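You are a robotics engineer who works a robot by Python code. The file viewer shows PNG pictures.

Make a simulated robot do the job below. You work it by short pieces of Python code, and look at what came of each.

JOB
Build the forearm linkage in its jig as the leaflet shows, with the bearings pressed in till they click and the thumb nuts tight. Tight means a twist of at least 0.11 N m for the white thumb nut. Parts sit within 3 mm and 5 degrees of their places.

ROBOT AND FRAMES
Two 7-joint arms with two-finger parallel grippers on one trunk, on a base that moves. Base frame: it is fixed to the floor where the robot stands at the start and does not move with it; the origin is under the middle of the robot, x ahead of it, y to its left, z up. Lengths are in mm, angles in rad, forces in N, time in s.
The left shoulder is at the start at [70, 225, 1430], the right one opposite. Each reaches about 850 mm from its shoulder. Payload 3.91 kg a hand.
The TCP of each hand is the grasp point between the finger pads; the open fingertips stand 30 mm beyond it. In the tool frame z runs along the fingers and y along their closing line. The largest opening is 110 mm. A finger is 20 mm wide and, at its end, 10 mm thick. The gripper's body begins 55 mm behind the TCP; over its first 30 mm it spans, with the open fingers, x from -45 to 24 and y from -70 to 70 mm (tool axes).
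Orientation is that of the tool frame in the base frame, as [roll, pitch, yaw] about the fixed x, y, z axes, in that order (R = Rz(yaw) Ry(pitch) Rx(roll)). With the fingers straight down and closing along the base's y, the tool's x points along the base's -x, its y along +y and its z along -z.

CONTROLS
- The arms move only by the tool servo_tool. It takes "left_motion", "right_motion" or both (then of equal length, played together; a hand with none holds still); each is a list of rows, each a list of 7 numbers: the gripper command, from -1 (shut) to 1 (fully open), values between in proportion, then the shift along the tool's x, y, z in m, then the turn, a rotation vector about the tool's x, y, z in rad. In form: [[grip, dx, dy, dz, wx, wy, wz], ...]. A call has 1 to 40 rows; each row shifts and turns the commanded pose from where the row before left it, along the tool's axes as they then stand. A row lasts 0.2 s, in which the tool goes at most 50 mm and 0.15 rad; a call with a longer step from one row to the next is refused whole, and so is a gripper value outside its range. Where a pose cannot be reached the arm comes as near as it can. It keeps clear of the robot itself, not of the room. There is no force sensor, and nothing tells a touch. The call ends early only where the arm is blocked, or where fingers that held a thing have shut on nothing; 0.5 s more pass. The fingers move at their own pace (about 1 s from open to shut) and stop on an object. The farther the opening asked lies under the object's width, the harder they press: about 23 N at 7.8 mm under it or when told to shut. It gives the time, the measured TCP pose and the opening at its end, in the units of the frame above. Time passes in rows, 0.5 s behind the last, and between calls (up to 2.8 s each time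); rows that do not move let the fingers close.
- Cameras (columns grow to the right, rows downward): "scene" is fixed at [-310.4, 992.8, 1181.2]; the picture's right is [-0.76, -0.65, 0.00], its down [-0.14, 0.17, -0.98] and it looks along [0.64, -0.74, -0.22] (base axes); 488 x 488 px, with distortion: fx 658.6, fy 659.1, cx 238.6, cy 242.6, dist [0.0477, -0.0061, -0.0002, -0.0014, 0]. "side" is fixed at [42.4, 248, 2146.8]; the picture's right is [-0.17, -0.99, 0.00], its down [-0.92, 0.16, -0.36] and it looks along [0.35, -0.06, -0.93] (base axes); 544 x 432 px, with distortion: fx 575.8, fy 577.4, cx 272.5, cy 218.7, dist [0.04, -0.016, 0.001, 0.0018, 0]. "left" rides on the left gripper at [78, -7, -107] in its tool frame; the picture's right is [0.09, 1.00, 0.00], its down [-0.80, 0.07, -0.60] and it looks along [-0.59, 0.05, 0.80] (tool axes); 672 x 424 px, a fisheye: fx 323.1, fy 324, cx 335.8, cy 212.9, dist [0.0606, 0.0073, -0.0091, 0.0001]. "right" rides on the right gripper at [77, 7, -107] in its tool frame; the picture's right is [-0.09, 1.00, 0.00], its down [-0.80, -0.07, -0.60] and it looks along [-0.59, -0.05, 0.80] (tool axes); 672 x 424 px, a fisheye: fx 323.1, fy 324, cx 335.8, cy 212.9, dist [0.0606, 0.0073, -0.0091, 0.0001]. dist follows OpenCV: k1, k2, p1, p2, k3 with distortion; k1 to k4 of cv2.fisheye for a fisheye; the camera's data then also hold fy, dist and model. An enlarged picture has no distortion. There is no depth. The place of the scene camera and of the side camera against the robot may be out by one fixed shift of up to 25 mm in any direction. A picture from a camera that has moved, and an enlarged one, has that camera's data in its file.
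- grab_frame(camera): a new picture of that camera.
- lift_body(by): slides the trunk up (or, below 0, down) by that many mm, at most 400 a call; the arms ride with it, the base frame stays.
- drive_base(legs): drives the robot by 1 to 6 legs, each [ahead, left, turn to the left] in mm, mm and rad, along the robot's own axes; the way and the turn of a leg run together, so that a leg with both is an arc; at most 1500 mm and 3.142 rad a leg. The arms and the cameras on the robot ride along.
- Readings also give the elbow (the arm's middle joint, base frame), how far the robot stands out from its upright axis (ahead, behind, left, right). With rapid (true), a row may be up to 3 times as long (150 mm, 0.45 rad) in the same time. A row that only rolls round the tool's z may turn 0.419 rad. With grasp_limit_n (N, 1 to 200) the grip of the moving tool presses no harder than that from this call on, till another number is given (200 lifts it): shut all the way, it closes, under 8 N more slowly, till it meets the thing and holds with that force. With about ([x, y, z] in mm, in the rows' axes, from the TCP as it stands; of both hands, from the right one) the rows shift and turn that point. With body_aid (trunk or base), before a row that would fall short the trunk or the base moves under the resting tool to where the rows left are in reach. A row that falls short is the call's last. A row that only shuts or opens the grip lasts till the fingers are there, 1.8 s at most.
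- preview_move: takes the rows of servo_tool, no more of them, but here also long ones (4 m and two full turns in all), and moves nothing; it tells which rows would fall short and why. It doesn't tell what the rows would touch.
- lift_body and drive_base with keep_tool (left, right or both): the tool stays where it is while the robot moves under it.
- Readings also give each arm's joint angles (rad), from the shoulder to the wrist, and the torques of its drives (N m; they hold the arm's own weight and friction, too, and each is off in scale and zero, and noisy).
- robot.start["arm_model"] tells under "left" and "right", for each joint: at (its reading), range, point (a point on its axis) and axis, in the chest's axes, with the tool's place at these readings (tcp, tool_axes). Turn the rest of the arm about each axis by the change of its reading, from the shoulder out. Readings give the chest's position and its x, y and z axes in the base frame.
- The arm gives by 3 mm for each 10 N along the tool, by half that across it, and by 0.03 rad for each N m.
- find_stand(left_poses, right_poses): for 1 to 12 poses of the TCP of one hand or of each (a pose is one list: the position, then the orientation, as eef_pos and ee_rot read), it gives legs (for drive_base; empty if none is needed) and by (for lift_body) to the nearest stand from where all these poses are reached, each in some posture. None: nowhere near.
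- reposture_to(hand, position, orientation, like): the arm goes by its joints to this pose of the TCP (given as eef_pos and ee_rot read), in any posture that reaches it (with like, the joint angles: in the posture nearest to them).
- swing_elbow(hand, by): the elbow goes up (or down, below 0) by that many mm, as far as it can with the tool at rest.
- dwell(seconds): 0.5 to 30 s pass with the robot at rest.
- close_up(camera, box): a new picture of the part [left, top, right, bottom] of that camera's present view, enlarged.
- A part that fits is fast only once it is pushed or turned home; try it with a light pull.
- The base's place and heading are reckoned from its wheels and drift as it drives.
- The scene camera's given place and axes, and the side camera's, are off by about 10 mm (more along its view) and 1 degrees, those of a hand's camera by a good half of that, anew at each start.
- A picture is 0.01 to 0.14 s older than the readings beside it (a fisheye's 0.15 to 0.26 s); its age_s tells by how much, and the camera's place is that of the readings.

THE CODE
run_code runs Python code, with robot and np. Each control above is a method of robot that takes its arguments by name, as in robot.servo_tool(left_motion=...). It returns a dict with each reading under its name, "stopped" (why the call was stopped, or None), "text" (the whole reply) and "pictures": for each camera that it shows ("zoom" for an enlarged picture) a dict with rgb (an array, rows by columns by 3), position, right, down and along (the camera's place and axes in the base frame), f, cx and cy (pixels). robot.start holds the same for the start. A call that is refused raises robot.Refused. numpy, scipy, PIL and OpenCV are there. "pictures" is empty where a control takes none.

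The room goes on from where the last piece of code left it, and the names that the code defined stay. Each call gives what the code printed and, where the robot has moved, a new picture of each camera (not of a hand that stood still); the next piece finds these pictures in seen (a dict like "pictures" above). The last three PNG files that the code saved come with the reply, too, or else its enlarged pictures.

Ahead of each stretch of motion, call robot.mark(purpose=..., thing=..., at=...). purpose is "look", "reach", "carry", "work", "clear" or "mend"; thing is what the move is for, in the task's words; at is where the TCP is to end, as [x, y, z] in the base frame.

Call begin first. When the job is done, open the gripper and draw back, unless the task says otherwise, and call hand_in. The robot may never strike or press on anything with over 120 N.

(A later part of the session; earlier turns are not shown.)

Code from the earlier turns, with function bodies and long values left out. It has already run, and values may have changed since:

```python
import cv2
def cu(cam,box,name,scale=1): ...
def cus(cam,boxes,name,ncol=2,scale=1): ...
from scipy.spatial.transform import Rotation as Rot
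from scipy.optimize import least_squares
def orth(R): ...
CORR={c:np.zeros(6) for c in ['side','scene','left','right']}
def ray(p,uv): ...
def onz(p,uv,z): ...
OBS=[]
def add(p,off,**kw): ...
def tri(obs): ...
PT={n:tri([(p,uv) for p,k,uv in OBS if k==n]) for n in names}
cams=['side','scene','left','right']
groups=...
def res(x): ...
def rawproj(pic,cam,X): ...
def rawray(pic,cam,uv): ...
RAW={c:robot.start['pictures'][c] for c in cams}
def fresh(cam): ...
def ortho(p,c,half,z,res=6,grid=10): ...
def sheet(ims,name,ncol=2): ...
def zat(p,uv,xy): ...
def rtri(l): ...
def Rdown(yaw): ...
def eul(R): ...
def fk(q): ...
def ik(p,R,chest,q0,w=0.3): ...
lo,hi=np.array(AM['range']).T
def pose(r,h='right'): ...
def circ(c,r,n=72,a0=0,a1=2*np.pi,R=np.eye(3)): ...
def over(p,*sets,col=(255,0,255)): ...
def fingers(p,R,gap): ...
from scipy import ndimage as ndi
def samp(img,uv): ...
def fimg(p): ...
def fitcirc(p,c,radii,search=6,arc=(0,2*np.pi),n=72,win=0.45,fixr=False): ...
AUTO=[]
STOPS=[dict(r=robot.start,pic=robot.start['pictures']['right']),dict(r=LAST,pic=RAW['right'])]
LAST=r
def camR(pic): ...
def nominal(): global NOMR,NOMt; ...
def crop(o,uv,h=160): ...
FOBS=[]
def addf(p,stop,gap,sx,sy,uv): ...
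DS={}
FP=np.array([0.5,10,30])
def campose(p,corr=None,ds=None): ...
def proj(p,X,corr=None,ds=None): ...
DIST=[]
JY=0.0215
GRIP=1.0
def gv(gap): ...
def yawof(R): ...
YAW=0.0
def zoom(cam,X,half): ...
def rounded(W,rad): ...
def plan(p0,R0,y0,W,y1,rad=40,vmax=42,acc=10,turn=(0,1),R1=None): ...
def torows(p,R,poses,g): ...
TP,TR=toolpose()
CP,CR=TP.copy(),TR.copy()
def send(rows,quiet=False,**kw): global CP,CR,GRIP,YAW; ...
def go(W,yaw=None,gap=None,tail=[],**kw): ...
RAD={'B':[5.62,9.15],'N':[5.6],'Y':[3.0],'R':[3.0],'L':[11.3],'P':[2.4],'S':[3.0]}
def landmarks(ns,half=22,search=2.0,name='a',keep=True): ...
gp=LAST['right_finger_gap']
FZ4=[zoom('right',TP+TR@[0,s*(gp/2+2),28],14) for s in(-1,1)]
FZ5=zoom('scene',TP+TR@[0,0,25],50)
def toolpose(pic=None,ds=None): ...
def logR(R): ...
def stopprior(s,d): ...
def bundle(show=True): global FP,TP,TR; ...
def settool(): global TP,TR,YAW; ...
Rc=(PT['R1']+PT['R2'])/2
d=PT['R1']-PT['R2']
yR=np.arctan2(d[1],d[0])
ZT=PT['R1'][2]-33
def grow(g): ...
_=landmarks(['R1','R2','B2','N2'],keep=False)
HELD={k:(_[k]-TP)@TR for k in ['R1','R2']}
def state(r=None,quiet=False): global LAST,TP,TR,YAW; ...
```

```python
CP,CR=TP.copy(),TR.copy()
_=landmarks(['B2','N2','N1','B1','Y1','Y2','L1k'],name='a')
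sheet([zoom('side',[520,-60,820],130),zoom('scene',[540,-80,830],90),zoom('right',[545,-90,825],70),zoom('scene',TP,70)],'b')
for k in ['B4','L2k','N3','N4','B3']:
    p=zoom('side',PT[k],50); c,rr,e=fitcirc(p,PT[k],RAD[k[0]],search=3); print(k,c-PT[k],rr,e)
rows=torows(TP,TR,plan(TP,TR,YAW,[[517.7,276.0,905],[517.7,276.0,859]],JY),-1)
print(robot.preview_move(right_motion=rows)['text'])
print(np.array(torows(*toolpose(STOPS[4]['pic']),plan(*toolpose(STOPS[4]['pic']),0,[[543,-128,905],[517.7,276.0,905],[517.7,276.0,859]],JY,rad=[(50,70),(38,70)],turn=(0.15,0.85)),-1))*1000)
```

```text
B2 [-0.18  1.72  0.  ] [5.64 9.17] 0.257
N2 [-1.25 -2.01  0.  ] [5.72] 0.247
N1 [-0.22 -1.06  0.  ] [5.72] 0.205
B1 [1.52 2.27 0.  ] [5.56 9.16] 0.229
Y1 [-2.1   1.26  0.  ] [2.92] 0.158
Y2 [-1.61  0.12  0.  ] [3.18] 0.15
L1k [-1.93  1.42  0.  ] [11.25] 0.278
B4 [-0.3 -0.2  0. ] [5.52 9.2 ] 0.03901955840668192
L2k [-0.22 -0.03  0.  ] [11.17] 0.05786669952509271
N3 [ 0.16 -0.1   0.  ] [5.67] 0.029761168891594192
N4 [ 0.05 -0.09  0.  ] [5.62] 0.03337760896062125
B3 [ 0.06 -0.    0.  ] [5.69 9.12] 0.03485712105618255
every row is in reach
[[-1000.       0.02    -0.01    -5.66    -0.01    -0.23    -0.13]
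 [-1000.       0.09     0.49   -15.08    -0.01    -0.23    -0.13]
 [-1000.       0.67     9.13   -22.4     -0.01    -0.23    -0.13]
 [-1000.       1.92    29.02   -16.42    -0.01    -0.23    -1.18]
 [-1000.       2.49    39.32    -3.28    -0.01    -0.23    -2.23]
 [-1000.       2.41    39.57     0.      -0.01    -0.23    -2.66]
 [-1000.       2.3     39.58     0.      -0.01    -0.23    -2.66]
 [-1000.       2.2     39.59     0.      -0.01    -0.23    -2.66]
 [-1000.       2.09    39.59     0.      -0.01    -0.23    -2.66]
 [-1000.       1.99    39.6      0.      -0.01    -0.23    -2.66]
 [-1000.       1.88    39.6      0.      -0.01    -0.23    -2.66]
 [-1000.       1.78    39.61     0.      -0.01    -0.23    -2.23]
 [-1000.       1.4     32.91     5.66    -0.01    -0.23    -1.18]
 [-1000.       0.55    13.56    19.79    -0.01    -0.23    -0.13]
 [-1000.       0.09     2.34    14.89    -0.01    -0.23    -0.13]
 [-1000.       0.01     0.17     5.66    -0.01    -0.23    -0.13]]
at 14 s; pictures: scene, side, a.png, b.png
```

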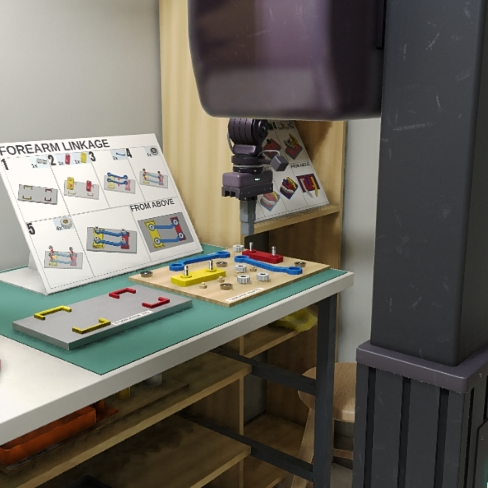

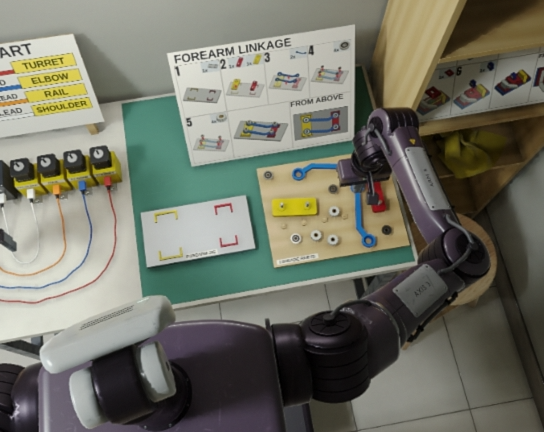

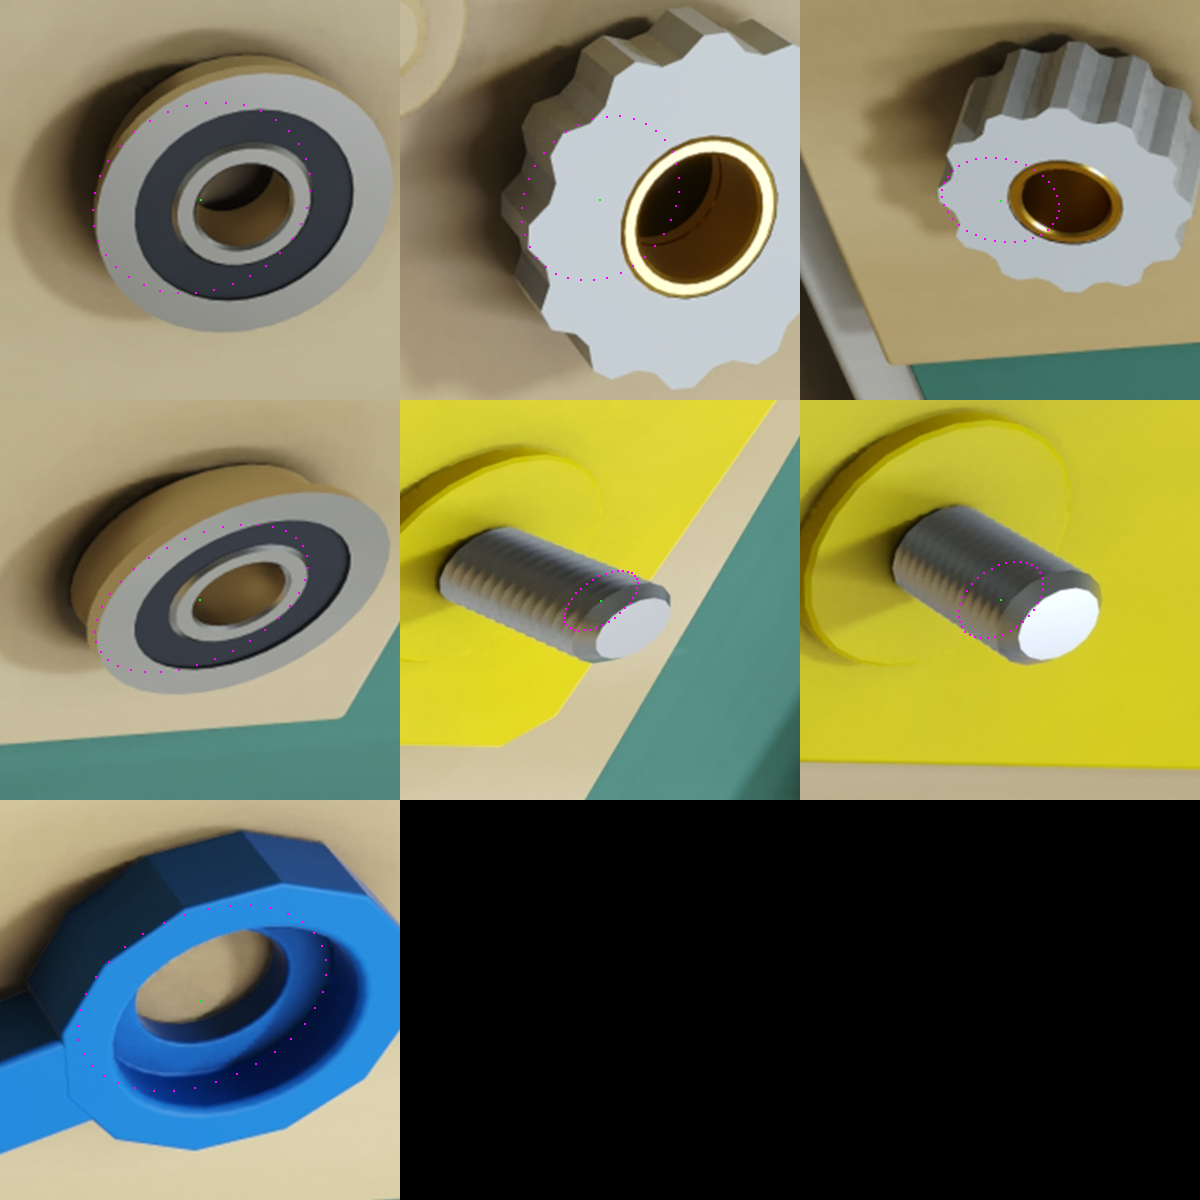

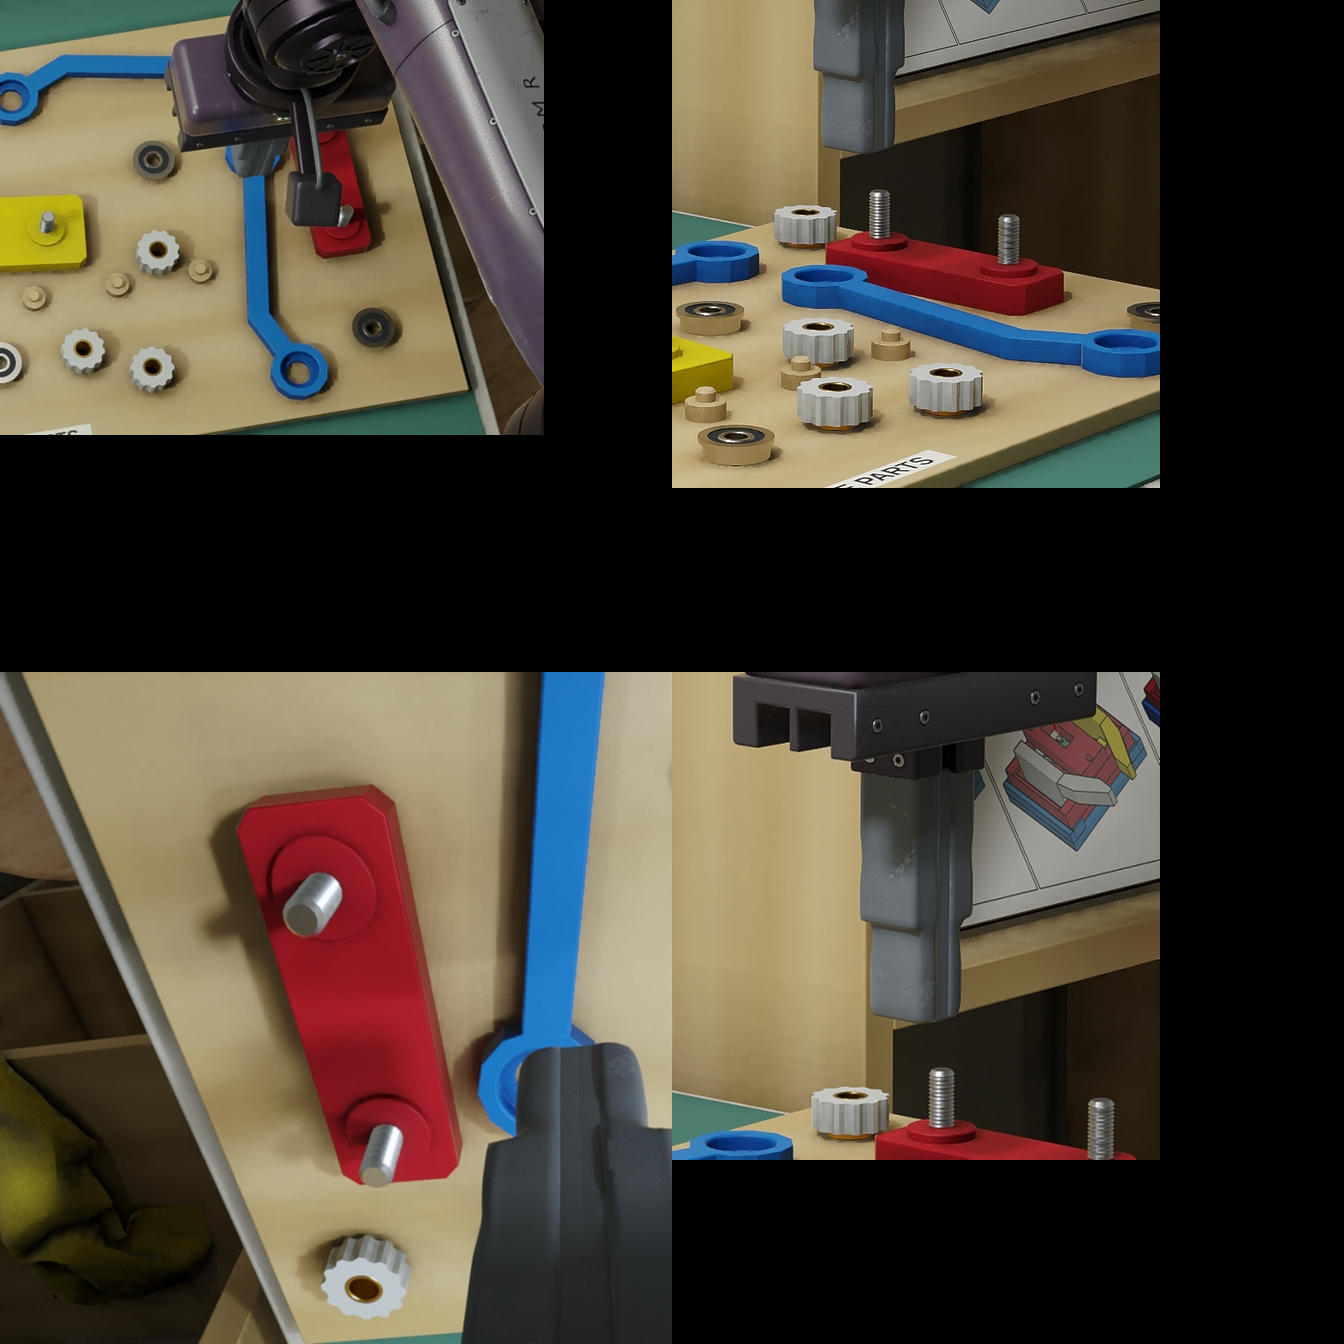

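```python
print(RAW['right']['position']); state(); print(RAW['right']['position'])
_=landmarks(['B2','N2','N1','B1','Y1','Y2','L1k'],name='a',search=8,keep=False)
for k in ['B2','N2','Y1','Y2','B1','L1k']:
    p=zoom('side',PT[k],50); c,rr,e=fitcirc(p,PT[k],RAD[k[0]],search=3); print(k,c-PT[k],rr,e)
z1=zoom('scene',TP+TR@[0,0,25],42); z2=zoom('right',TP+TR@[0,0,25],25); z3=zoom('side',TP+TR@[0,0,25],50)
F=fingers(TP,TR,0)
sheet([over(z,F) for z in (z1,z2,z3)],'b',3)
for S in STOPS:
    r=S['r']; t,R,_p=fk(np.array(r['right_joint angles'])); A=np.array(r['chest axes']).T
    print(A@t+r['chest position']-r['right_eef_pos'])
```

```text
[ 457.5  -33.7 1011.2]
#6 t=13.6 stopped=stopped in row 6 (right hand): the held thing left the tool; the commanded pose is now the measured one tool [535.67 -40.54 904.48] yaw -0.0065 tilt(mrad) [5.33 0.02] gap 0.0
   q [ 0.75  0.99 -0.83  1.3  -1.46 -0.4   1.7 ] tau [12.37  7.52 10.2   2.62 -0.15  0.17 -0.02] chest z 1320.5
[ 457.5  -33.7 1011.2]
B2 [0.83 5.34 0.  ] [5.61 9.2 ] 0.006
N2 [0.78 5.38 0.  ] [5.42] 0.011
N1 [0.67 5.22 0.  ] [5.65] 0.025
B1 [1.39 5.99 0.  ] [5.64 9.21] 0.024
Y1 [1.04 5.79 0.  ] [3.] 0.022
Y2 [0.91 5.47 0.  ] [3.02] 0.022
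L1k [0.59 5.11 0.  ] [11.02] 0.048
B2 [ 0.13 -0.04  0.  ] [5.63 9.18] 0.04105618998278082
N2 [-0.01 -0.04  0.  ] [5.6] 0.031002991137878855
Y1 [ 0.1  -0.25  0.  ] [3.04] 0.030660928499051776
Y2 [ 0.11 -0.3   0.  ] [3.03] 0.041339435451782425
B1 [-0.01  0.2   0.  ] [5.66 9.16] 0.03193610089442256
L1k [-0.35  0.12  0.  ] [11.2] 0.09906247094491771
[-1.96 -1.66  2.31]
[-4.24 -0.64  3.66]
[-4.49 -0.8   2.84]
[-5.01  1.16  1.54]
[-3.55  0.05  3.46]
[-3.43 -1.38  1.56]
[-3.43 -1.38  1.56]
at 14 s; pictures: a.png
```

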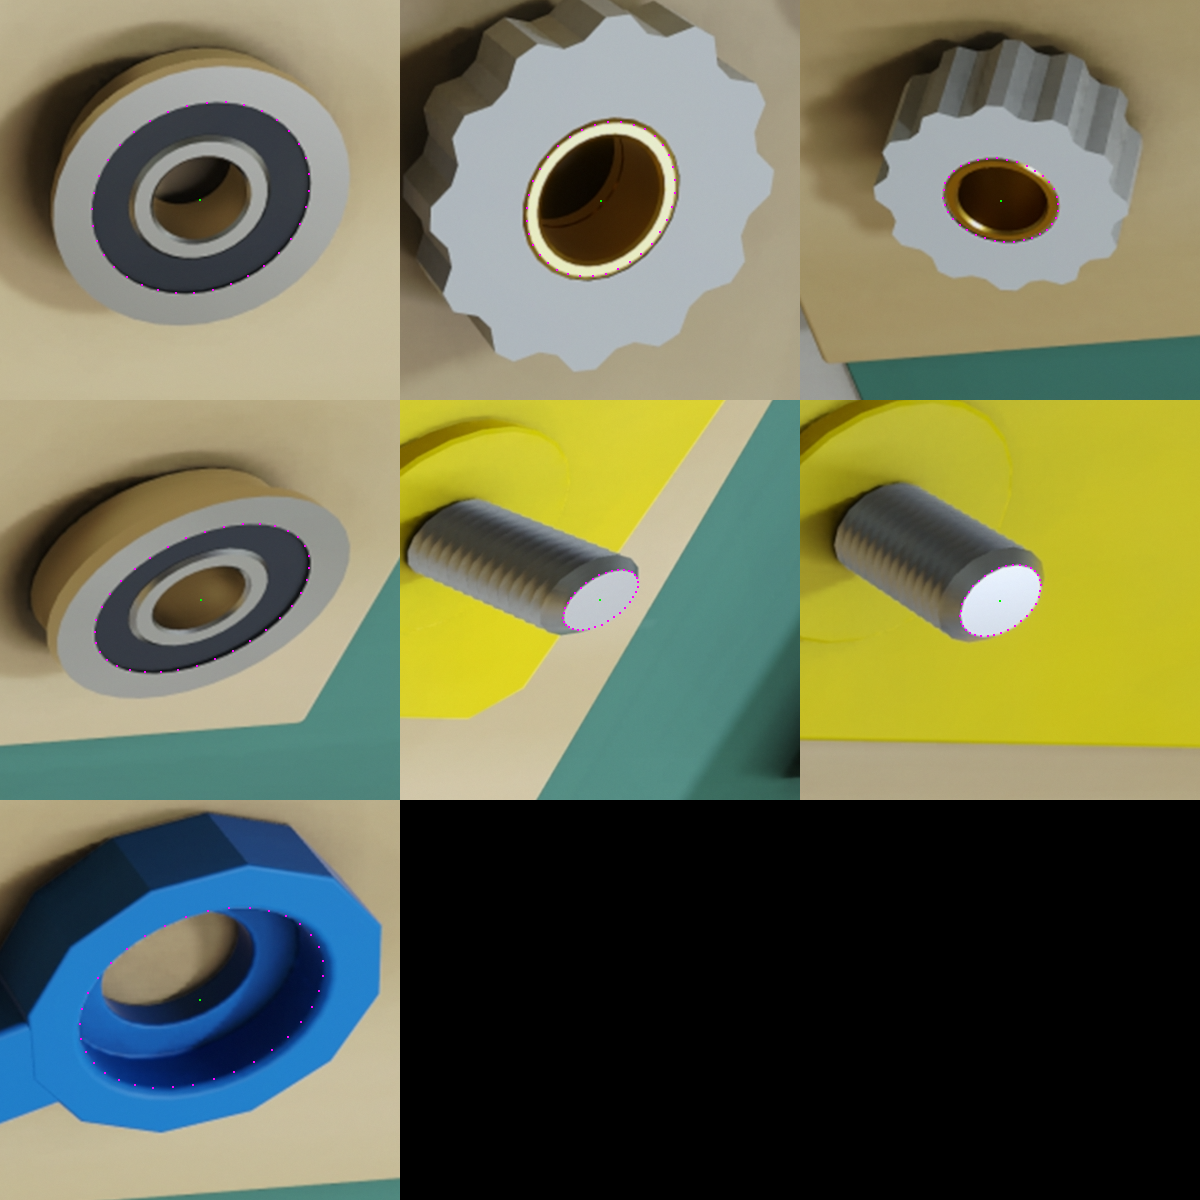

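```python
sheet([over(z,F) for z in (z1,z2,z3)],'b',2)
print(z1['age_s'],z2['age_s'],z3['age_s'])
r=robot.dwell(seconds=0.5); state(r)
_=landmarks(['B2','N2','N1','B1','Y1','Y2','L1k'],name=None,search=8,keep=False)
```

```text
0.105 0.186 0.074
#7 t=14.1 stopped=None tool [536.03 -40.87 904.25] yaw -0.0041 tilt(mrad) [2.44 3.45] gap 0.0
   q [ 0.75  0.99 -0.82  1.3  -1.46 -0.4   1.7 ] tau [13.23  6.73  9.4   2.31 -0.28 -0.03  0.04] chest z 1321.1
B2 [0.69 1.47 0.  ] [5.59 9.16] 0.004
N2 [0.83 1.35 0.  ] [5.39] 0.01
N1 [0.56 1.89 0.  ] [5.62] 0.022
B1 [0.46 1.4  0.  ] [5.61 9.15] 0.024
Y1 [0.73 1.29 0.  ] [2.99] 0.023
Y2 [0.79 1.26 0.  ] [3.01] 0.02
L1k [0.42 1.33 0.  ] [11.41] 0.065
at 14 s; pictures: scene, side, b.png
```

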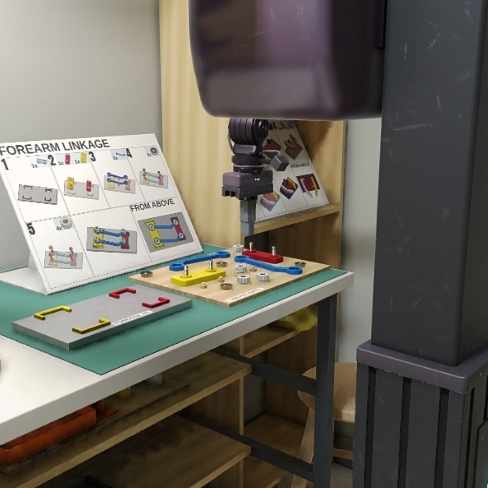

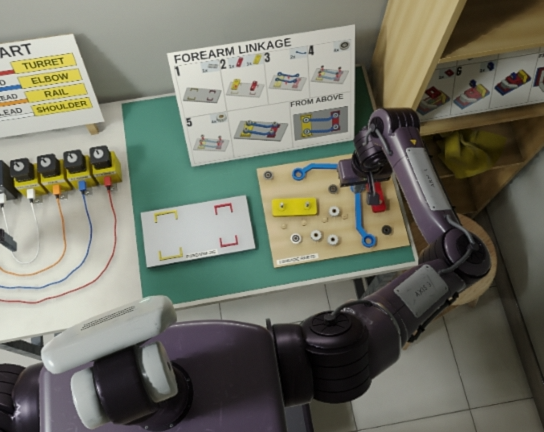

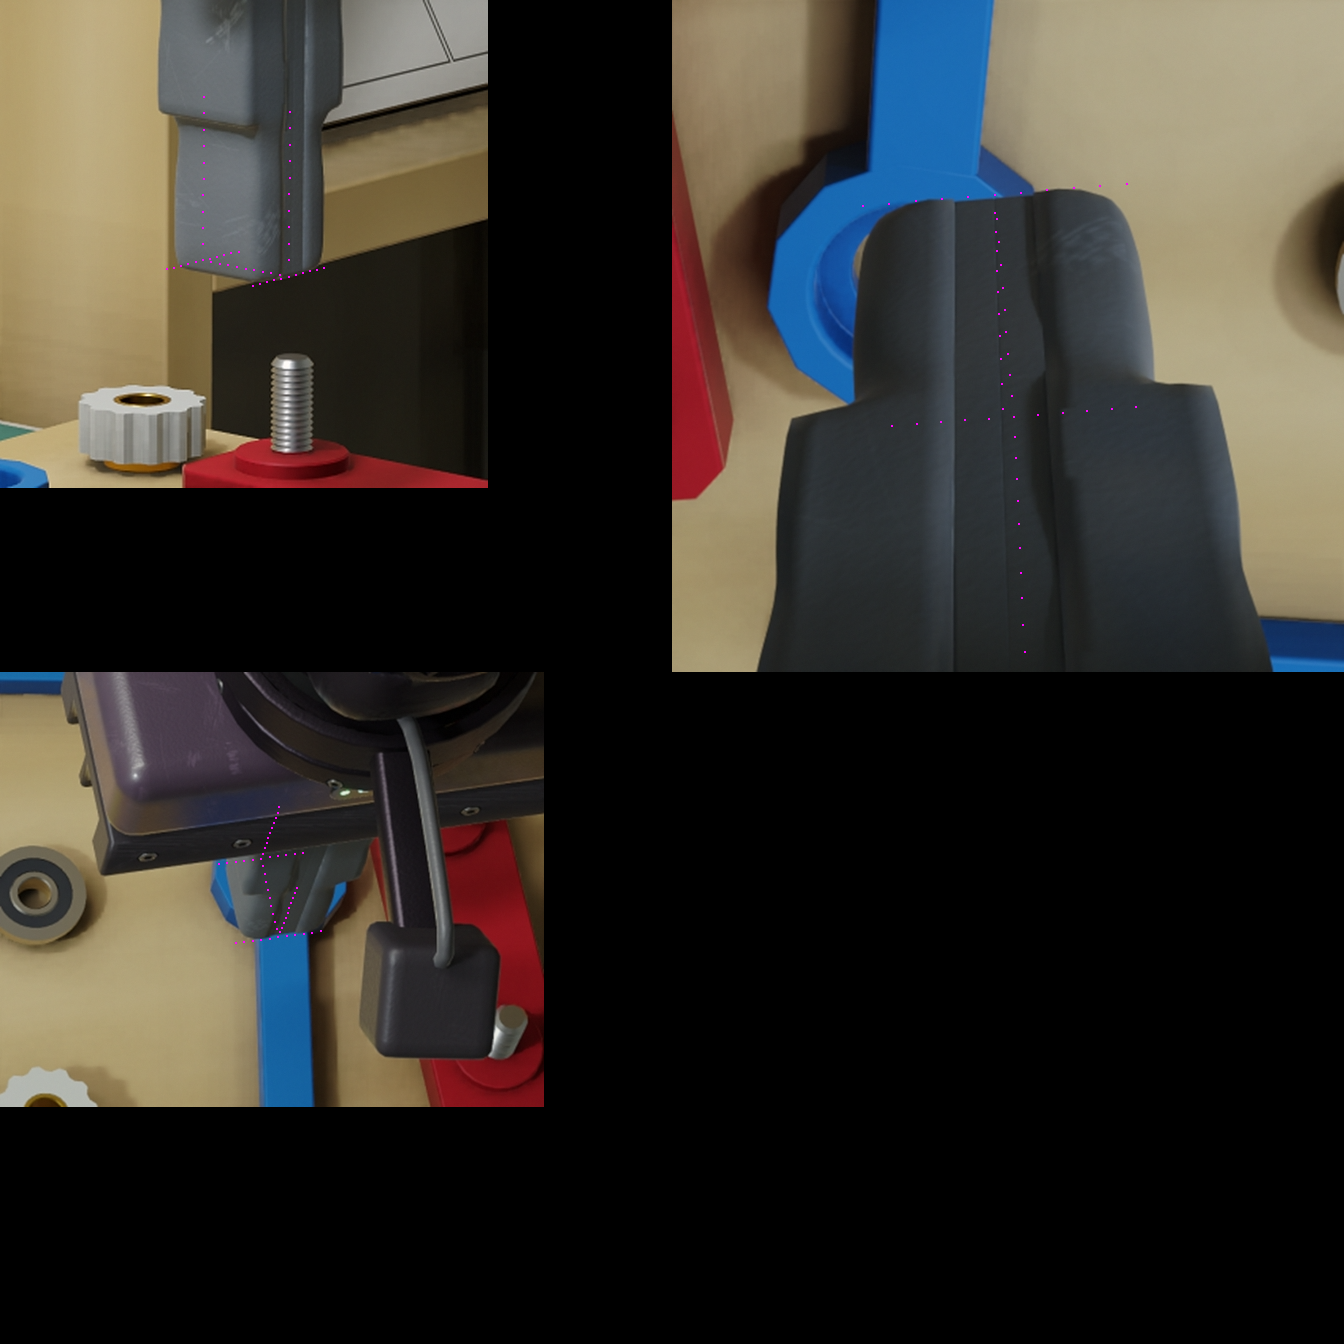

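```python
ch=np.array([55.5+3.5,369.5,1321-2.5])
def jac(q):
    t,R,_=fk(q);J=np.zeros((6,7))
    for i in range(7):
        d=q.copy();d[i]+=1e-5;t2,R2,_=fk(d);J[:3,i]=(t2-t)/1e-5;J[3:,i]=300*logR(R2@R.T)/1e-5
    return J
def track(q,p,R,n=8):
    for i in range(n):
        t,Rq,_=fk(q); e=np.r_[p-ch-t,300*Rot.from_matrix(R@Rq.T).as_rotvec()]; J=jac(q); dq=J.T@np.linalg.solve(J@J.T+25*np.eye(6),e); q=q+dq*min(1,0.2/max(1e-9,np.abs(dq).max()))
        if np.linalg.norm(e)<0.05:break
    return q
def family(q,p,R,n=14,step=0.3):
    out=[]
    for sg in(-1,1):
        qq=track(q.copy(),p,R,60); prev=None;L=[]
        for i in range(n*3):
            v=np.linalg.svd(jac(qq))[2][-1]
            if prev is None: v=v*sg*np.sign(v[1])
            elif v@prev<0: v=-v
            prev=v; qq=track(qq+v*step/3,p,R)
            if i%3==2:L.append(qq.copy())
        out=L[::-1]+[track(q.copy(),p,R,60)] if sg<0 else out+L
    return out
q=np.array(LAST['right_joint angles'])
for p in [(540,-98,842),(516,276,860),(483,416,880)]:
    print(p)
    for qq in family(q,np.array(p,float),Rdown(0),n=12):
        print('  ',qq,'OK' if np.all((qq>lo)&(qq<hi)) else '--',fk(qq)[2][3]+ch)
```

```text
(540, -98, 842)
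   [ 0.3   0.18  0.53  1.24 -0.2  -1.59 -0.36] OK [ 227.95   79.79 1044.25]
   [ 0.31  0.2   0.56  1.22 -0.43 -1.59 -0.17] OK [ 229.74   74.29 1046.28]
   [ 0.33  0.22  0.59  1.18 -0.65 -1.58  0.03] OK [ 233.43   66.29 1049.93]
   [ 0.35  0.26  0.59  1.13 -0.86 -1.56  0.22] OK [ 238.36   55.34 1055.42]
   [ 0.38  0.31  0.56  1.06 -1.06 -1.52  0.42] OK [ 243.61   40.94 1063.1 ]
   [ 0.4   0.38  0.49  0.99 -1.23 -1.45  0.62] OK [ 247.91   22.72 1073.34]
   [ 0.42  0.47  0.36  0.93 -1.34 -1.32  0.8 ] OK [ 250.05    1.82 1085.96]
   [ 0.44  0.56  0.18  0.9  -1.4  -1.16  0.94] OK [ 250.54  -18.81 1100.15]
   [ 0.47  0.65 -0.01  0.9  -1.41 -0.99  1.05] OK [ 250.97  -37.4  1115.55]
   [ 0.51  0.73 -0.22  0.9  -1.4  -0.82  1.15] OK [ 252.41  -53.5  1132.12]
   [ 0.57  0.81 -0.43  0.92 -1.37 -0.65  1.24] OK [ 255.21  -66.93 1149.57]
   [ 0.65  0.87 -0.65  0.94 -1.33 -0.5   1.32] OK [ 259.37  -77.61 1167.44]
   [ 0.74  0.92 -0.88  0.96 -1.28 -0.36  1.39] OK [ 264.66  -85.62 1185.24]
   [ 0.85  0.96 -1.11  0.99 -1.23 -0.24  1.47] OK [ 270.84  -91.16 1202.68]
   [ 0.97  0.98 -1.34  1.02 -1.17 -0.13  1.54] OK [ 277.75  -94.48 1219.66]
   [ 1.1   0.99 -1.57  1.04 -1.1  -0.03  1.62] OK [ 285.34  -95.79 1236.27]
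   [ 1.22  0.98 -1.8   1.07 -1.03  0.07  1.7 ] OK [ 293.67  -95.12 1252.7 ]
   [ 1.34  0.96 -2.02  1.1  -0.94  0.15  1.79] OK [ 302.88  -92.35 1269.1 ]
   [ 1.46  0.93 -2.24  1.13 -0.84  0.23  1.89] OK [ 313.15  -87.16 1285.48]
   [ 1.56  0.88 -2.45  1.16 -0.72  0.31  2.  ] OK [ 324.59  -79.12 1301.51]
   [ 1.64  0.81 -2.65  1.19 -0.58  0.37  2.12] -- [ 337.14  -67.82 1316.45]
   [ 1.7   0.74 -2.84  1.22 -0.43  0.42  2.26] -- [ 350.53  -53.14 1329.16]
   [ 1.73  0.65 -3.01  1.24 -0.26  0.45  2.4 ] -- [ 364.24  -35.38 1338.37]
   [ 1.74  0.56 -3.17  1.25 -0.07  0.47  2.55] -- [ 377.64  -15.19 1343.03]
   [ 1.73  0.46 -3.32  1.25  0.11  0.47  2.71] -- [ 390.05    6.53 1342.49]
(516, 276, 860)
   [ 0.65 -0.22 -0.33  0.74 -3.4  -1.72  3.79] -- [ 316.53  215.37 1099.66]
   [ 0.67 -0.21 -0.28  0.71 -3.22 -1.73  3.56] -- [ 321.64  212.53 1103.33]
   [ 0.67 -0.2  -0.22  0.71 -3.04 -1.73  3.33] -- [ 322.76  208.09 1102.99]
   [ 0.66 -0.19 -0.17  0.75 -2.85 -1.72  3.1 ] -- [ 319.78  202.58 1098.73]
   [ 0.63 -0.17 -0.13  0.82 -2.67 -1.69  2.88] -- [ 313.37  196.41 1091.67]
   [ 0.58 -0.14 -0.12  0.9  -2.49 -1.66  2.67] -- [ 304.56  189.36 1083.12]
   [ 0.54 -0.11 -0.13  0.99 -2.3  -1.61  2.47] -- [ 294.59  180.15 1074.25]
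   [ 0.5  -0.06 -0.19  1.09 -2.11 -1.52  2.3 ] -- [ 285.99  165.49 1066.76]
   [ 0.5   0.03 -0.32  1.16 -1.94 -1.39  2.21] -- [ 284.33  141.67 1064.78]
   [ 0.53  0.13 -0.49  1.22 -1.81 -1.22  2.2 ] -- [ 291.7   113.81 1071.39]
   [ 0.6   0.23 -0.67  1.26 -1.71 -1.04  2.22] -- [ 304.39   88.24 1085.15]
   [ 0.69  0.31 -0.86  1.29 -1.62 -0.88  2.27] -- [ 319.73   67.17 1104.25]
   [ 0.8   0.37 -1.06  1.33 -1.54 -0.72  2.32] -- [ 336.15   51.42 1127.33]
   [ 0.92  0.41 -1.26  1.36 -1.45 -0.57  2.38] OK [ 352.63   41.24 1153.26]
   [ 1.05  0.43 -1.46  1.38 -1.36 -0.44  2.45] OK [ 368.47   36.63 1181.21]
   [ 1.18  0.43 -1.66  1.41 -1.26 -0.31  2.52] OK [ 383.17   37.55 1210.56]
   [ 1.31  0.4  -1.86  1.44 -1.15 -0.19  2.61] OK [ 396.27   44.05 1240.76]
   [ 1.43  0.35 -2.05  1.47 -1.04 -0.08  2.7 ] OK [ 407.25   56.25 1271.14]
   [ 1.55  0.29 -2.23  1.5  -0.9   0.03  2.8 ] OK [ 415.53   74.17 1300.71]
   [ 1.65  0.2  -2.4   1.52 -0.76  0.11  2.91] OK [ 420.54   97.54 1328.17]
   [ 1.73  0.1  -2.56  1.55 -0.6   0.18  3.03] -- [ 421.89  125.68 1352.  ]
   [ 1.8  -0.02 -2.72  1.57 -0.42  0.24  3.16] -- [ 419.44  157.49 1370.78]
   [ 1.85 -0.14 -2.86  1.58 -0.24  0.27  3.29] -- [ 413.35  191.62 1383.38]
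   [ 1.88 -0.27 -3.    1.59 -0.06  0.29  3.43] -- [ 403.98  226.59 1389.11]
   [ 1.89 -0.4  -3.14  1.58  0.13  0.28  3.56] -- [ 391.84  260.87 1387.73]
(483, 416, 880)
   [ 1.03 -0.49  0.07 -0.15 -2.66 -2.27  3.16] -- [ 362.44  282.86 1200.48]
   [ 0.98 -0.51 -0.08 -0.03 -2.77 -2.15  3.31] -- [ 352.83  290.67 1191.28]
   [ 0.91 -0.51 -0.21  0.13 -2.86 -2.02  3.42] -- [ 341.53  292.98 1175.18]
   [ 0.82 -0.48 -0.26  0.33 -2.79 -1.91  3.34] -- [ 330.46  286.2  1153.56]
   [ 0.75 -0.45 -0.26  0.49 -2.65 -1.84  3.16] -- [ 321.29  277.67 1136.13]
   [ 0.69 -0.41 -0.27  0.63 -2.48 -1.78  2.97] -- [ 312.06  268.99 1120.86]
   [ 0.63 -0.37 -0.3   0.76 -2.31 -1.72  2.78] -- [ 303.    259.21 1106.98]
   [ 0.59 -0.33 -0.36  0.87 -2.14 -1.63  2.61] -- [ 296.01  246.37 1094.92]
   [ 0.58 -0.25 -0.48  0.97 -1.97 -1.5   2.5 ] -- [ 296.38  227.63 1087.53]
   [ 0.62 -0.17 -0.64  1.04 -1.85 -1.32  2.47] -- [ 307.21  205.41 1088.88]
   [ 0.69 -0.09 -0.82  1.09 -1.75 -1.13  2.49] -- [ 323.71  185.01 1098.29]
   [ 0.78 -0.03 -1.    1.13 -1.67 -0.95  2.53] -- [ 342.28  168.36 1113.99]
   [ 0.88  0.02 -1.18  1.17 -1.59 -0.77  2.58] -- [ 361.03  156.26 1134.82]
   [ 1.    0.05 -1.36  1.2  -1.5  -0.59  2.64] -- [ 378.69  149.15 1159.81]
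   [ 1.12  0.06 -1.55  1.24 -1.41 -0.42  2.71] OK [ 394.28  147.26 1188.02]
   [ 1.24  0.04 -1.73  1.27 -1.31 -0.27  2.79] OK [ 406.93  150.68 1218.48]
   [ 1.36  0.01 -1.9   1.31 -1.2  -0.12  2.88] OK [ 415.89  159.34 1250.12]
   [ 1.47 -0.04 -2.07  1.35 -1.07  0.01  2.98] OK [ 420.53  172.96 1281.68]
   [ 1.58 -0.11 -2.23  1.38 -0.93  0.13  3.1 ] -- [ 420.45  191.02 1311.74]
   [ 1.68 -0.19 -2.37  1.42 -0.77  0.23  3.22] -- [ 415.57  212.76 1338.78]
   [ 1.77 -0.28 -2.51  1.44 -0.59  0.3   3.35] -- [ 406.19  237.25 1361.42]
   [ 1.85 -0.38 -2.64  1.47 -0.41  0.36  3.49] -- [ 392.89  263.49 1378.52]
   [ 1.91 -0.49 -2.77  1.48 -0.21  0.39  3.63] -- [ 376.43  290.46 1389.31]
   [ 1.95 -0.6  -2.9   1.49 -0.02  0.4   3.78] -- [ 357.66  317.17 1393.37]
   [ 1.98 -0.72 -3.03  1.48  0.17  0.39  3.92] -- [ 337.46  342.54 1390.67]
at 14 s; pictures: none, as the robot has not moved
```

```python
_=landmarks(['B2','N2','N1','B1','Y1','Y2','L1k'],name=None,search=3)
AUTO[:]=[a for a in AUTO if a[0].get('stop') not in (5,6)]
bundle(show=['B2','Y1','Y2','N2'])
p=zoom('right',[545,-95,835],70); zs=PT['Y1'][2]; ZT=zs-33; ZJ=ZT+6
ab=[]
for uv in [(266,202),(239,109)]:
    t,d=rawray(RAW['right'],'right',uv); X=t+d*(zs-t[2])/d[2]; q=zoom('right',X,20); c,rr,e=fitcirc(q,X,[3.0],search=3); print(c,rr,e); ab.append(c)
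Rc=(ab[0]+ab[1])/2; d=ab[0]-ab[1]; yR=np.arctan2(d[1],d[0]); print(Rc,yR,np.linalg.norm(d))
assert abs(np.linalg.norm(d)-61.9)<0.6
def still(n=2,g=None): return [[GRIP if g is None else g,0,0,0,0,0,0]]*n
def send(rows,quiet=False,**kw):
    global CP,CR,GRIP,YAW
    r=robot.servo_tool(right_motion=rows,**kw); t0=LAST['t']
    for w in rows: CP=CP+CR@np.array(w[1:4])*1000; CR=CR@Rot.from_rotvec(w[4:]).as_matrix(); YAW-=w[6]
    GRIP=rows[-1][0]
    if r['stopped'] or 'short' in r['text']: print(r['text'])
    state(r,quiet)
    if not quiet: print('   tool-cmd',TP-CP,Rot.from_matrix(TR@CR.T).as_rotvec()*1000,'rows',len(rows),'dt %.1f'%(r['t']-t0),'elbow',r['right_elbow'])
    if r['stopped']: CP,CR=TP.copy(),TR.copy(); raise Exception('stopped: '+r['stopped'])
    return r
def go(W,yaw=None,gap=None,tail=[],settle=2,**kw):
    g=GRIP if gap is None else gv(gap)
    return send(torows(TP,TR,plan(TP,TR,YAW,W,YAW if yaw is None else yaw,**kw),g)+(tail if tail else still(settle,g)))
robot.mark(purpose='mend',thing='red block',at=[Rc[0],Rc[1],ZT+31.5])
r=robot.swing_elbow(hand='right',by=45); state(r); CP,CR=TP.copy(),TR.copy()
r=go([[Rc[0],Rc[1],895],[Rc[0],Rc[1],862]],yR,46,rad=25,vmax=18,acc=7)
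_=landmarks(['B2','N2'],keep=False,name=None)
for c0 in ab:
    q=zoom('right',c0,20); c,rr,e=fitcirc(q,c0,[3.0],search=3); print(c-c0,rr,e)
```

```text
B2 [0.69 1.47 0.  ] [5.59 9.16] 0.004
N2 [0.83 1.35 0.  ] [5.39] 0.008
N1 [0.56 1.89 0.  ] [5.62] 0.022
B1 [0.46 1.4  0.  ] [5.61 9.15] 0.023
Y1 [0.73 1.29 0.  ] [2.99] 0.024
Y2 [0.79 1.26 0.  ] [3.01] 0.019
L1k [0.43 1.34 0.  ] [11.41] 0.067
scene [ 1.84 14.6   0.91] [-0.37  0.68  0.03] [1.66 1.19 2.87] [0.05 0.07 0.05]
right [-3.22 -1.1   6.11] [-0.22 -0.07  0.11] [0.17 0.2  0.29] [0.07 0.06 0.04]
('right', 0) [4.09 1.96 2.96] [-2.46  2.97 -0.67]
('right', 1) [-0.07  0.23  0.24] [ 0.98 -0.35  0.54]
('right', 2) [0.57 0.43 0.49] [-0.45  0.28 -0.94]
('right', 3) [ 0.14 -0.4   0.29] [ 0.34  1.13 -0.3 ]
('right', 7) [-0.73 -0.64 -1.03] [-0.24 -1.45  0.2 ]
B2 [568.75   3.11 816.53] [0.25 0.27 0.32]
N2 [509.44  12.68 822.71] [0.25 0.28 0.31]
Y1 [540.18 136.99 842.43] [0.29 0.49 0.29]
Y2 [532.98  75.56 842.41] [0.26 0.37 0.29]
FP [ 0.55  9.74 29.99] NOM [  77.49    6.38 -107.22]
rms 0.8660119545825693 fingers 1.3353972778281882
bad [('left', 0, 'L1s', array([3. , 0.6])), ('right', 0, 'L2k', array([-0.1,  4.5])), ('right', 1, 'R1', array([-1.5, -3.1])), ('right', 2, 'R2', array([3.5, 1. ]))]
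tool [535.17 -41.84 904.63] yaw -0.0051 tilt [2.87 2.42] tool-cmd [-0.5  -1.3   0.15] [2.39 2.46 1.38]
[566.6  -93.83 842.43] [3.04] 0.15273742886549346
[509.61 -97.48 842.43] [3.15] 0.059872710924113726
[538.1  -95.65 842.43] 0.06388896949451195 57.10812120678215
Traceback (most recent call last):
  File "code25", line 9, in <module>
    assert abs(np.linalg.norm(d)-61.9)<0.6
           ^^^^^^^^^^^^^^^^^^^^^^^^^^^^^^^
AssertionError
at 14 s; pictures: 174_zoom.png, 175_zoom.png, 176_zoom.png
```

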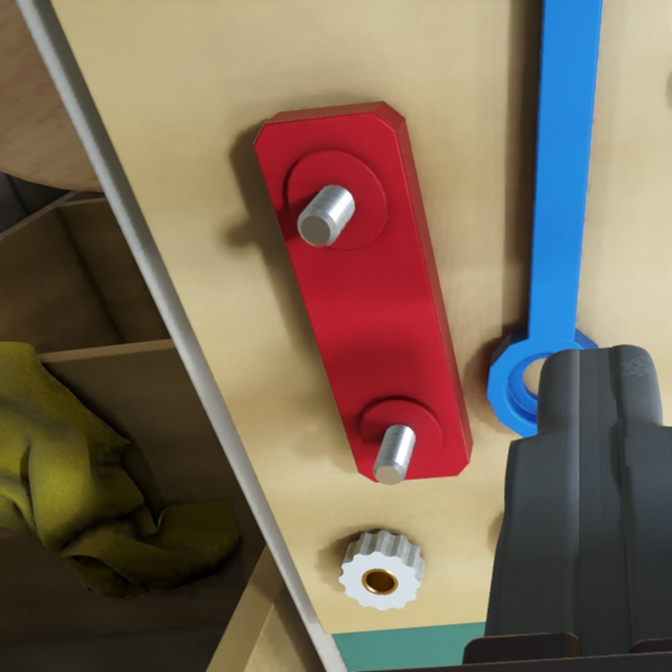

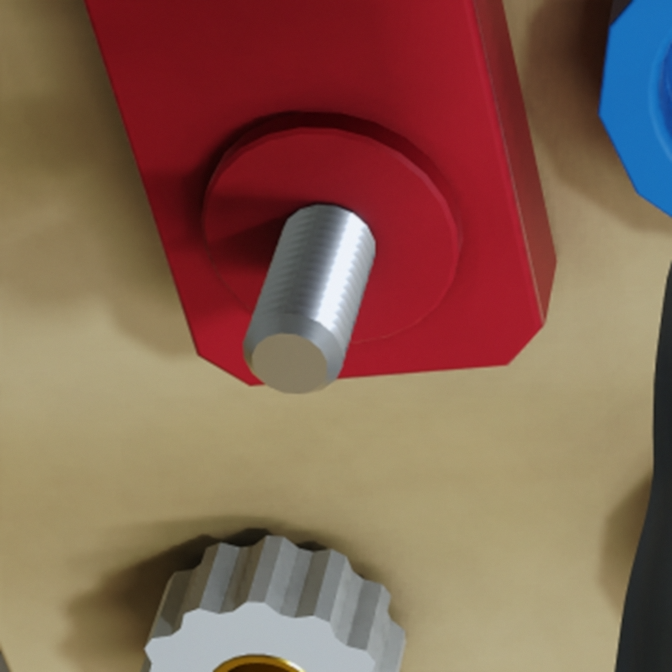

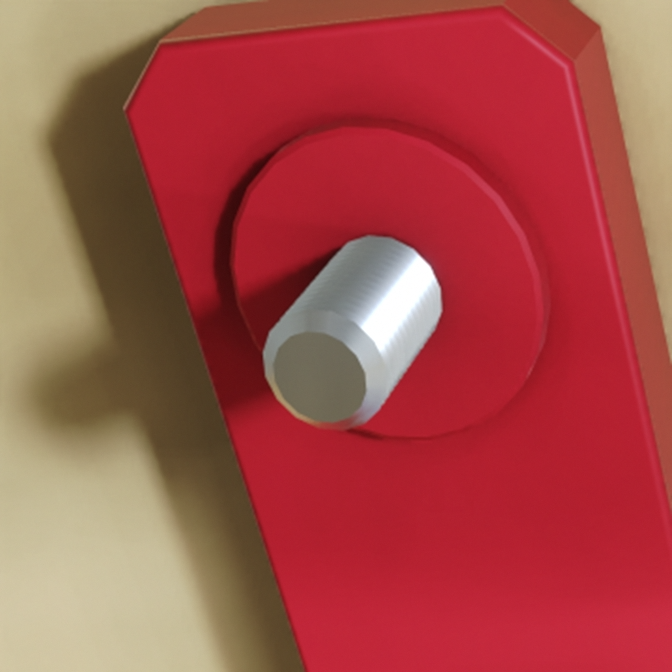

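```python
def m_circ(c,r,n=48,a0=0,a1=2*np.pi):
    a=np.linspace(a0,a1,n,endpoint=False); u=np.stack([np.cos(a),np.sin(a),0*a],1); return np.asarray(c,float)+r*u,u
def m_line(a,b,n=20):
    a=np.array(a,float);b=np.array(b,float);d=b-a; N=np.array([-d[1],d[0],0]);N/=np.linalg.norm(N)
    return np.linspace(a,b,n),np.tile(N,(n,1))
def m_sil(p,c,r,z0,z1,n=16):
    t,_=campose(p); v=np.array(c[:2])-t[:2]; D=np.linalg.norm(v); v/=D; al=np.arcsin(min(.99,r/D)); P=[];N=[]
    for s in(-1,1):
        u=np.r_[s*np.cos(al)*np.array([-v[1],v[0]])-np.sin(al)*v,0]
        P.append(np.linspace(np.r_[c[:2],z0]+r*u,np.r_[c[:2],z1]+r*u,n));N.append(np.tile(u,(n,1)))
    return np.concatenate(P),np.concatenate(N)
def m_cat(*M): return np.concatenate([m[0] for m in M]),np.concatenate([m[1] for m in M])
def m_stud(p,c,L=6): return m_cat(m_circ(c,3.0),m_circ(np.array(c)-[0,0,.95],3.95),m_sil(p,c,3.95,c[2]-1.5,c[2]-L))
def fitmodel(p,M,search=2,win=0.4,rot=False,step=0.2):
    P,N=M; P=P.copy(); N=N.copy(); img=fimg(p); H,W=img.shape[:2]; uv=proj(p,P); ok=(uv[:,0]>3)&(uv[:,0]<W-3)&(uv[:,1]>3)&(uv[:,1]<H-3); c0=P.mean(0); P=P[ok];N=N[ok]; d=np.zeros(3)
    if search:
        g=np.arange(-search,search+.01,step); D=np.stack(np.meshgrid(g,g,[0.]),-1).reshape(-1,3)
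        A=samp(img,proj(p,P+D[:,None]+step*N)); B=samp(img,proj(p,P+D[:,None]-step*N))
        d=D[np.argmax(np.sqrt(np.linalg.norm(A-B,axis=-1)).mean(1))].copy()
    for it in range(2):
        s=np.linspace(-win,win,41); V=samp(img,proj(p,(P+d)[:,None]+s[None,:,None]*N[:,None]))
        G=np.linalg.norm(ndi.gaussian_filter1d(V,2,axis=1,order=1,mode='nearest'),axis=-1); e=s[G.argmax(1)]
        q=least_squares(lambda x:N[:,:2]@x-e,np.zeros(2),loss='cauchy',f_scale=0.05); d[:2]+=q.x
    return d,np.median(np.abs(q.fun)),P+d
def stud(c,search=2,L=6,half=20,p=None,ims=None):
    c=np.array(c,float); p=zoom('right',c,half) if p is None else p; d,e,P=fitmodel(p,m_stud(p,c,L),search)
    if ims is not None: ims.append(over(p,P[::2]))
    p.pop('fi',None); return c+d,e,p
ims=[]
ab=[stud(c,5,12,ims=ims) for c in ab]; print([(a[0],a[1]) for a in ab]); ab=[a[0] for a in ab]
Rc=(ab[0]+ab[1])/2; d=ab[0]-ab[1]; yR=np.arctan2(d[1],d[0]); print(Rc,yR,np.linalg.norm(d)); sheet(ims,'a')
def still(n=2,g=None): return [[GRIP if g is None else g,0,0,0,0,0,0]]*n
def send(rows,quiet=False,**kw):
    global CP,CR,GRIP,YAW
    r=robot.servo_tool(right_motion=rows,**kw); t0=LAST['t']
    for w in rows: CP=CP+CR@np.array(w[1:4])*1000; CR=CR@Rot.from_rotvec(w[4:]).as_matrix(); YAW-=w[6]
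    GRIP=rows[-1][0]
    if r['stopped'] or 'short' in r['text']: print(r['text'])
    state(r,quiet)
    if not quiet: print('   tool-cmd',TP-CP,Rot.from_matrix(TR@CR.T).as_rotvec()*1000,'rows',len(rows),'dt %.1f'%(r['t']-t0),'elbow',r['right_elbow'])
    if r['stopped']: CP,CR=TP.copy(),TR.copy(); raise Exception('stopped: '+r['stopped'])
    return r
def go(W,yaw=None,gap=None,tail=[],settle=2,**kw):
    g=GRIP if gap is None else gv(gap)
    return send(torows(TP,TR,plan(TP,TR,YAW,W,YAW if yaw is None else yaw,**kw),g)+(tail if tail else still(settle,g)))
assert abs(np.linalg.norm(d)-61.9)<0.6
robot.mark(purpose='mend',thing='red block',at=[Rc[0],Rc[1],ZT+31.5])
r=robot.swing_elbow(hand='right',by=45); state(r); CP,CR=TP.copy(),TR.copy()
r=go([[Rc[0],Rc[1],895],[Rc[0],Rc[1],864]],yR,46,rad=25,vmax=18,acc=7)
_=landmarks(['B2','N2'],keep=False,name=None)
ab2=[stud(c,3,12) for c in ab]; print([(a[0]-c,a[1]) for a,c in zip(ab2,ab)])
```

```text
[(array([571.18, -97.15, 842.43]), np.float64(0.062245299093038414)), (array([509.48, -97.17, 842.43]), np.float64(0.07136326489495631))]
[540.33 -97.16 842.43] 0.00028731218004988436 61.69844657105372
#8 t=15.3 stopped=None tool [536.41 -41.49 904.35] yaw -0.0056 tilt(mrad) [4.43 3.08] gap 0.0
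   q [ 1.04  1.07 -1.3   1.35 -1.31 -0.19  1.79] tau [12.8   4.92 10.19  0.71 -0.29  0.16 -0.05] chest z 1321.5
#9 t=17.3 stopped=None tool [539.31 -96.73 866.24] yaw -0.0066 tilt(mrad) [1.58 3.19] gap 45.8
   q [ 1.    1.03 -1.32  1.1  -1.21 -0.13  1.59] tau [13.15  5.8   9.5   1.01 -0.11  0.07  0.06] chest z 1321.5
   tool-cmd [-1.02  0.43  2.24] [ 3.19 -1.57 -6.88] rows 9 dt 2.0 elbow [265.2, -105.7, 1232.9]
B2 [ 0.37 -0.54  0.  ] [5.63 9.22] 0.021
N2 [ 0.26 -0.56  0.  ] [5.42] 0.01
[(array([ 0.14, -0.81,  0.  ]), np.float64(0.07539977401038828)), (array([ 0.05, -0.69,  0.  ]), np.float64(0.059163938449729545))]
at 17 s; pictures: scene, right, side, a.png
```

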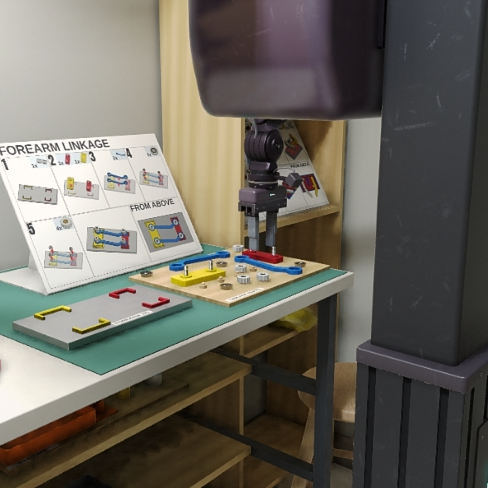

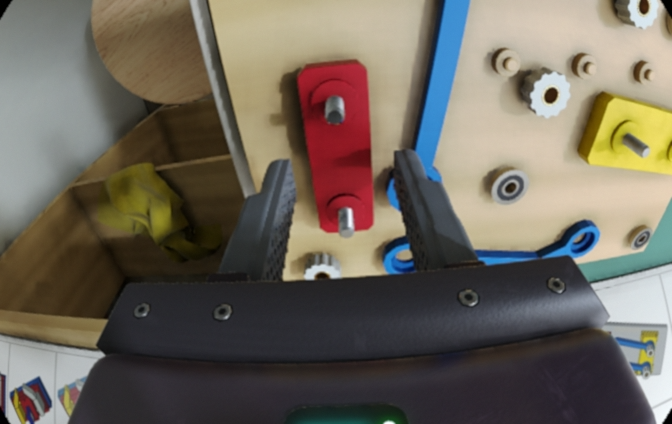

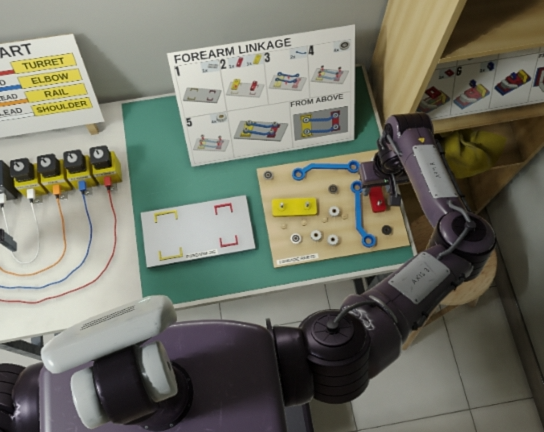

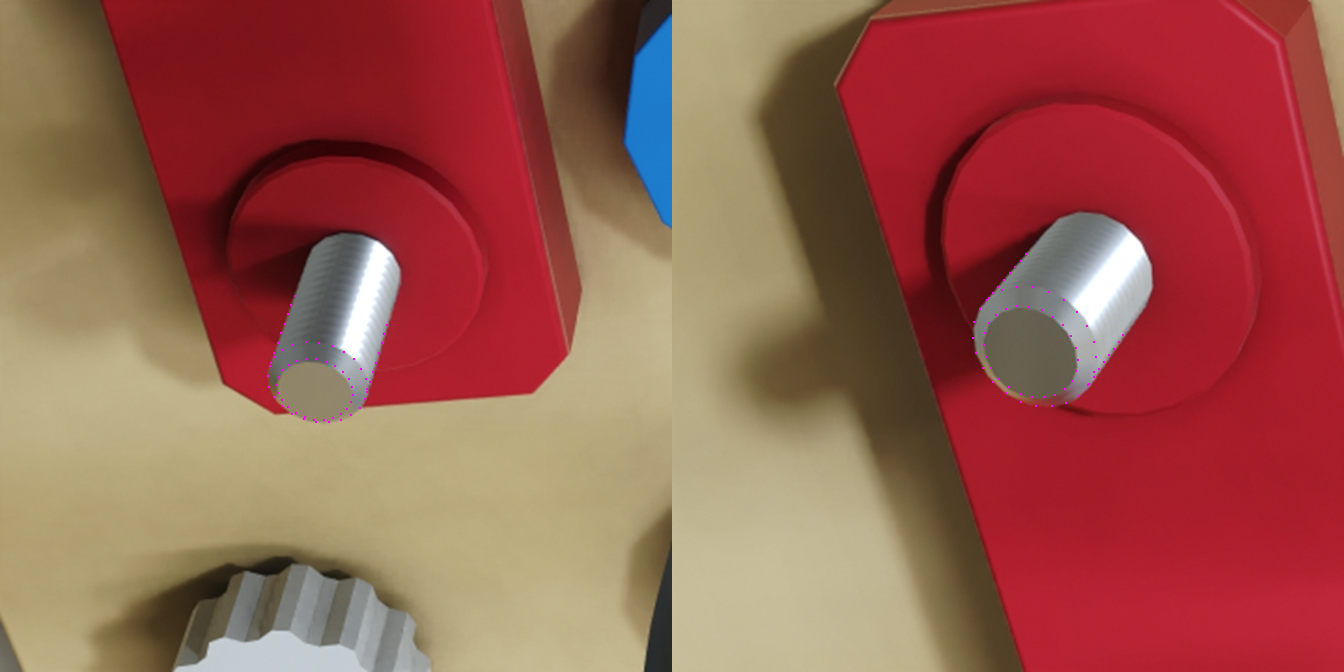

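```python
Rc=(ab2[0][0]+ab2[1][0])/2; d=ab2[0][0]-ab2[1][0]; yR=np.arctan2(d[1],d[0])
r=go([[Rc[0],Rc[1],ZT+31.5]],yR,tail=grow(-1),vmax=12,acc=6)
ab3=[stud(a[0],2,12) for a in ab2]; print([(a[0],a[1]) for a in ab3])
HELD=[(a[0]-TP)@TR for a in ab3]; print(HELD)
z1=zoom('scene',TP+TR@[0,0,25],50); z2=zoom('right',TP+TR@[0,0,25],40)
sheet([over(z1,fingers(TP,TR,LAST['right_finger_gap'])),z2],'a')
```

```text
#10 t=19.3 stopped=None tool [540.13 -98.52 840.42] yaw 0.0047 tilt(mrad) [-2.33 -6.77] gap 31.1
   q [ 0.97  0.98 -1.34  1.02 -1.16 -0.13  1.54] tau [13.07  6.02  8.82  0.26 -0.08 -0.11  0.05] chest z 1321.5
   tool-cmd [-1.28 -0.11  1.73] [-3.57  0.77 -0.41] rows 5 dt 2.0 elbow [275.5, -89.8, 1221.6]
[(array([570.65, -98.79, 842.43]), np.float64(0.05052930509752847)), (array([508.69, -98.67, 842.43]), np.float64(0.0649097524425413))]
[array([-30.51,  -0.43,  -2.08]), array([31.45, -0.02, -1.94])]
at 19 s; pictures: scene, right, side, a.png
```

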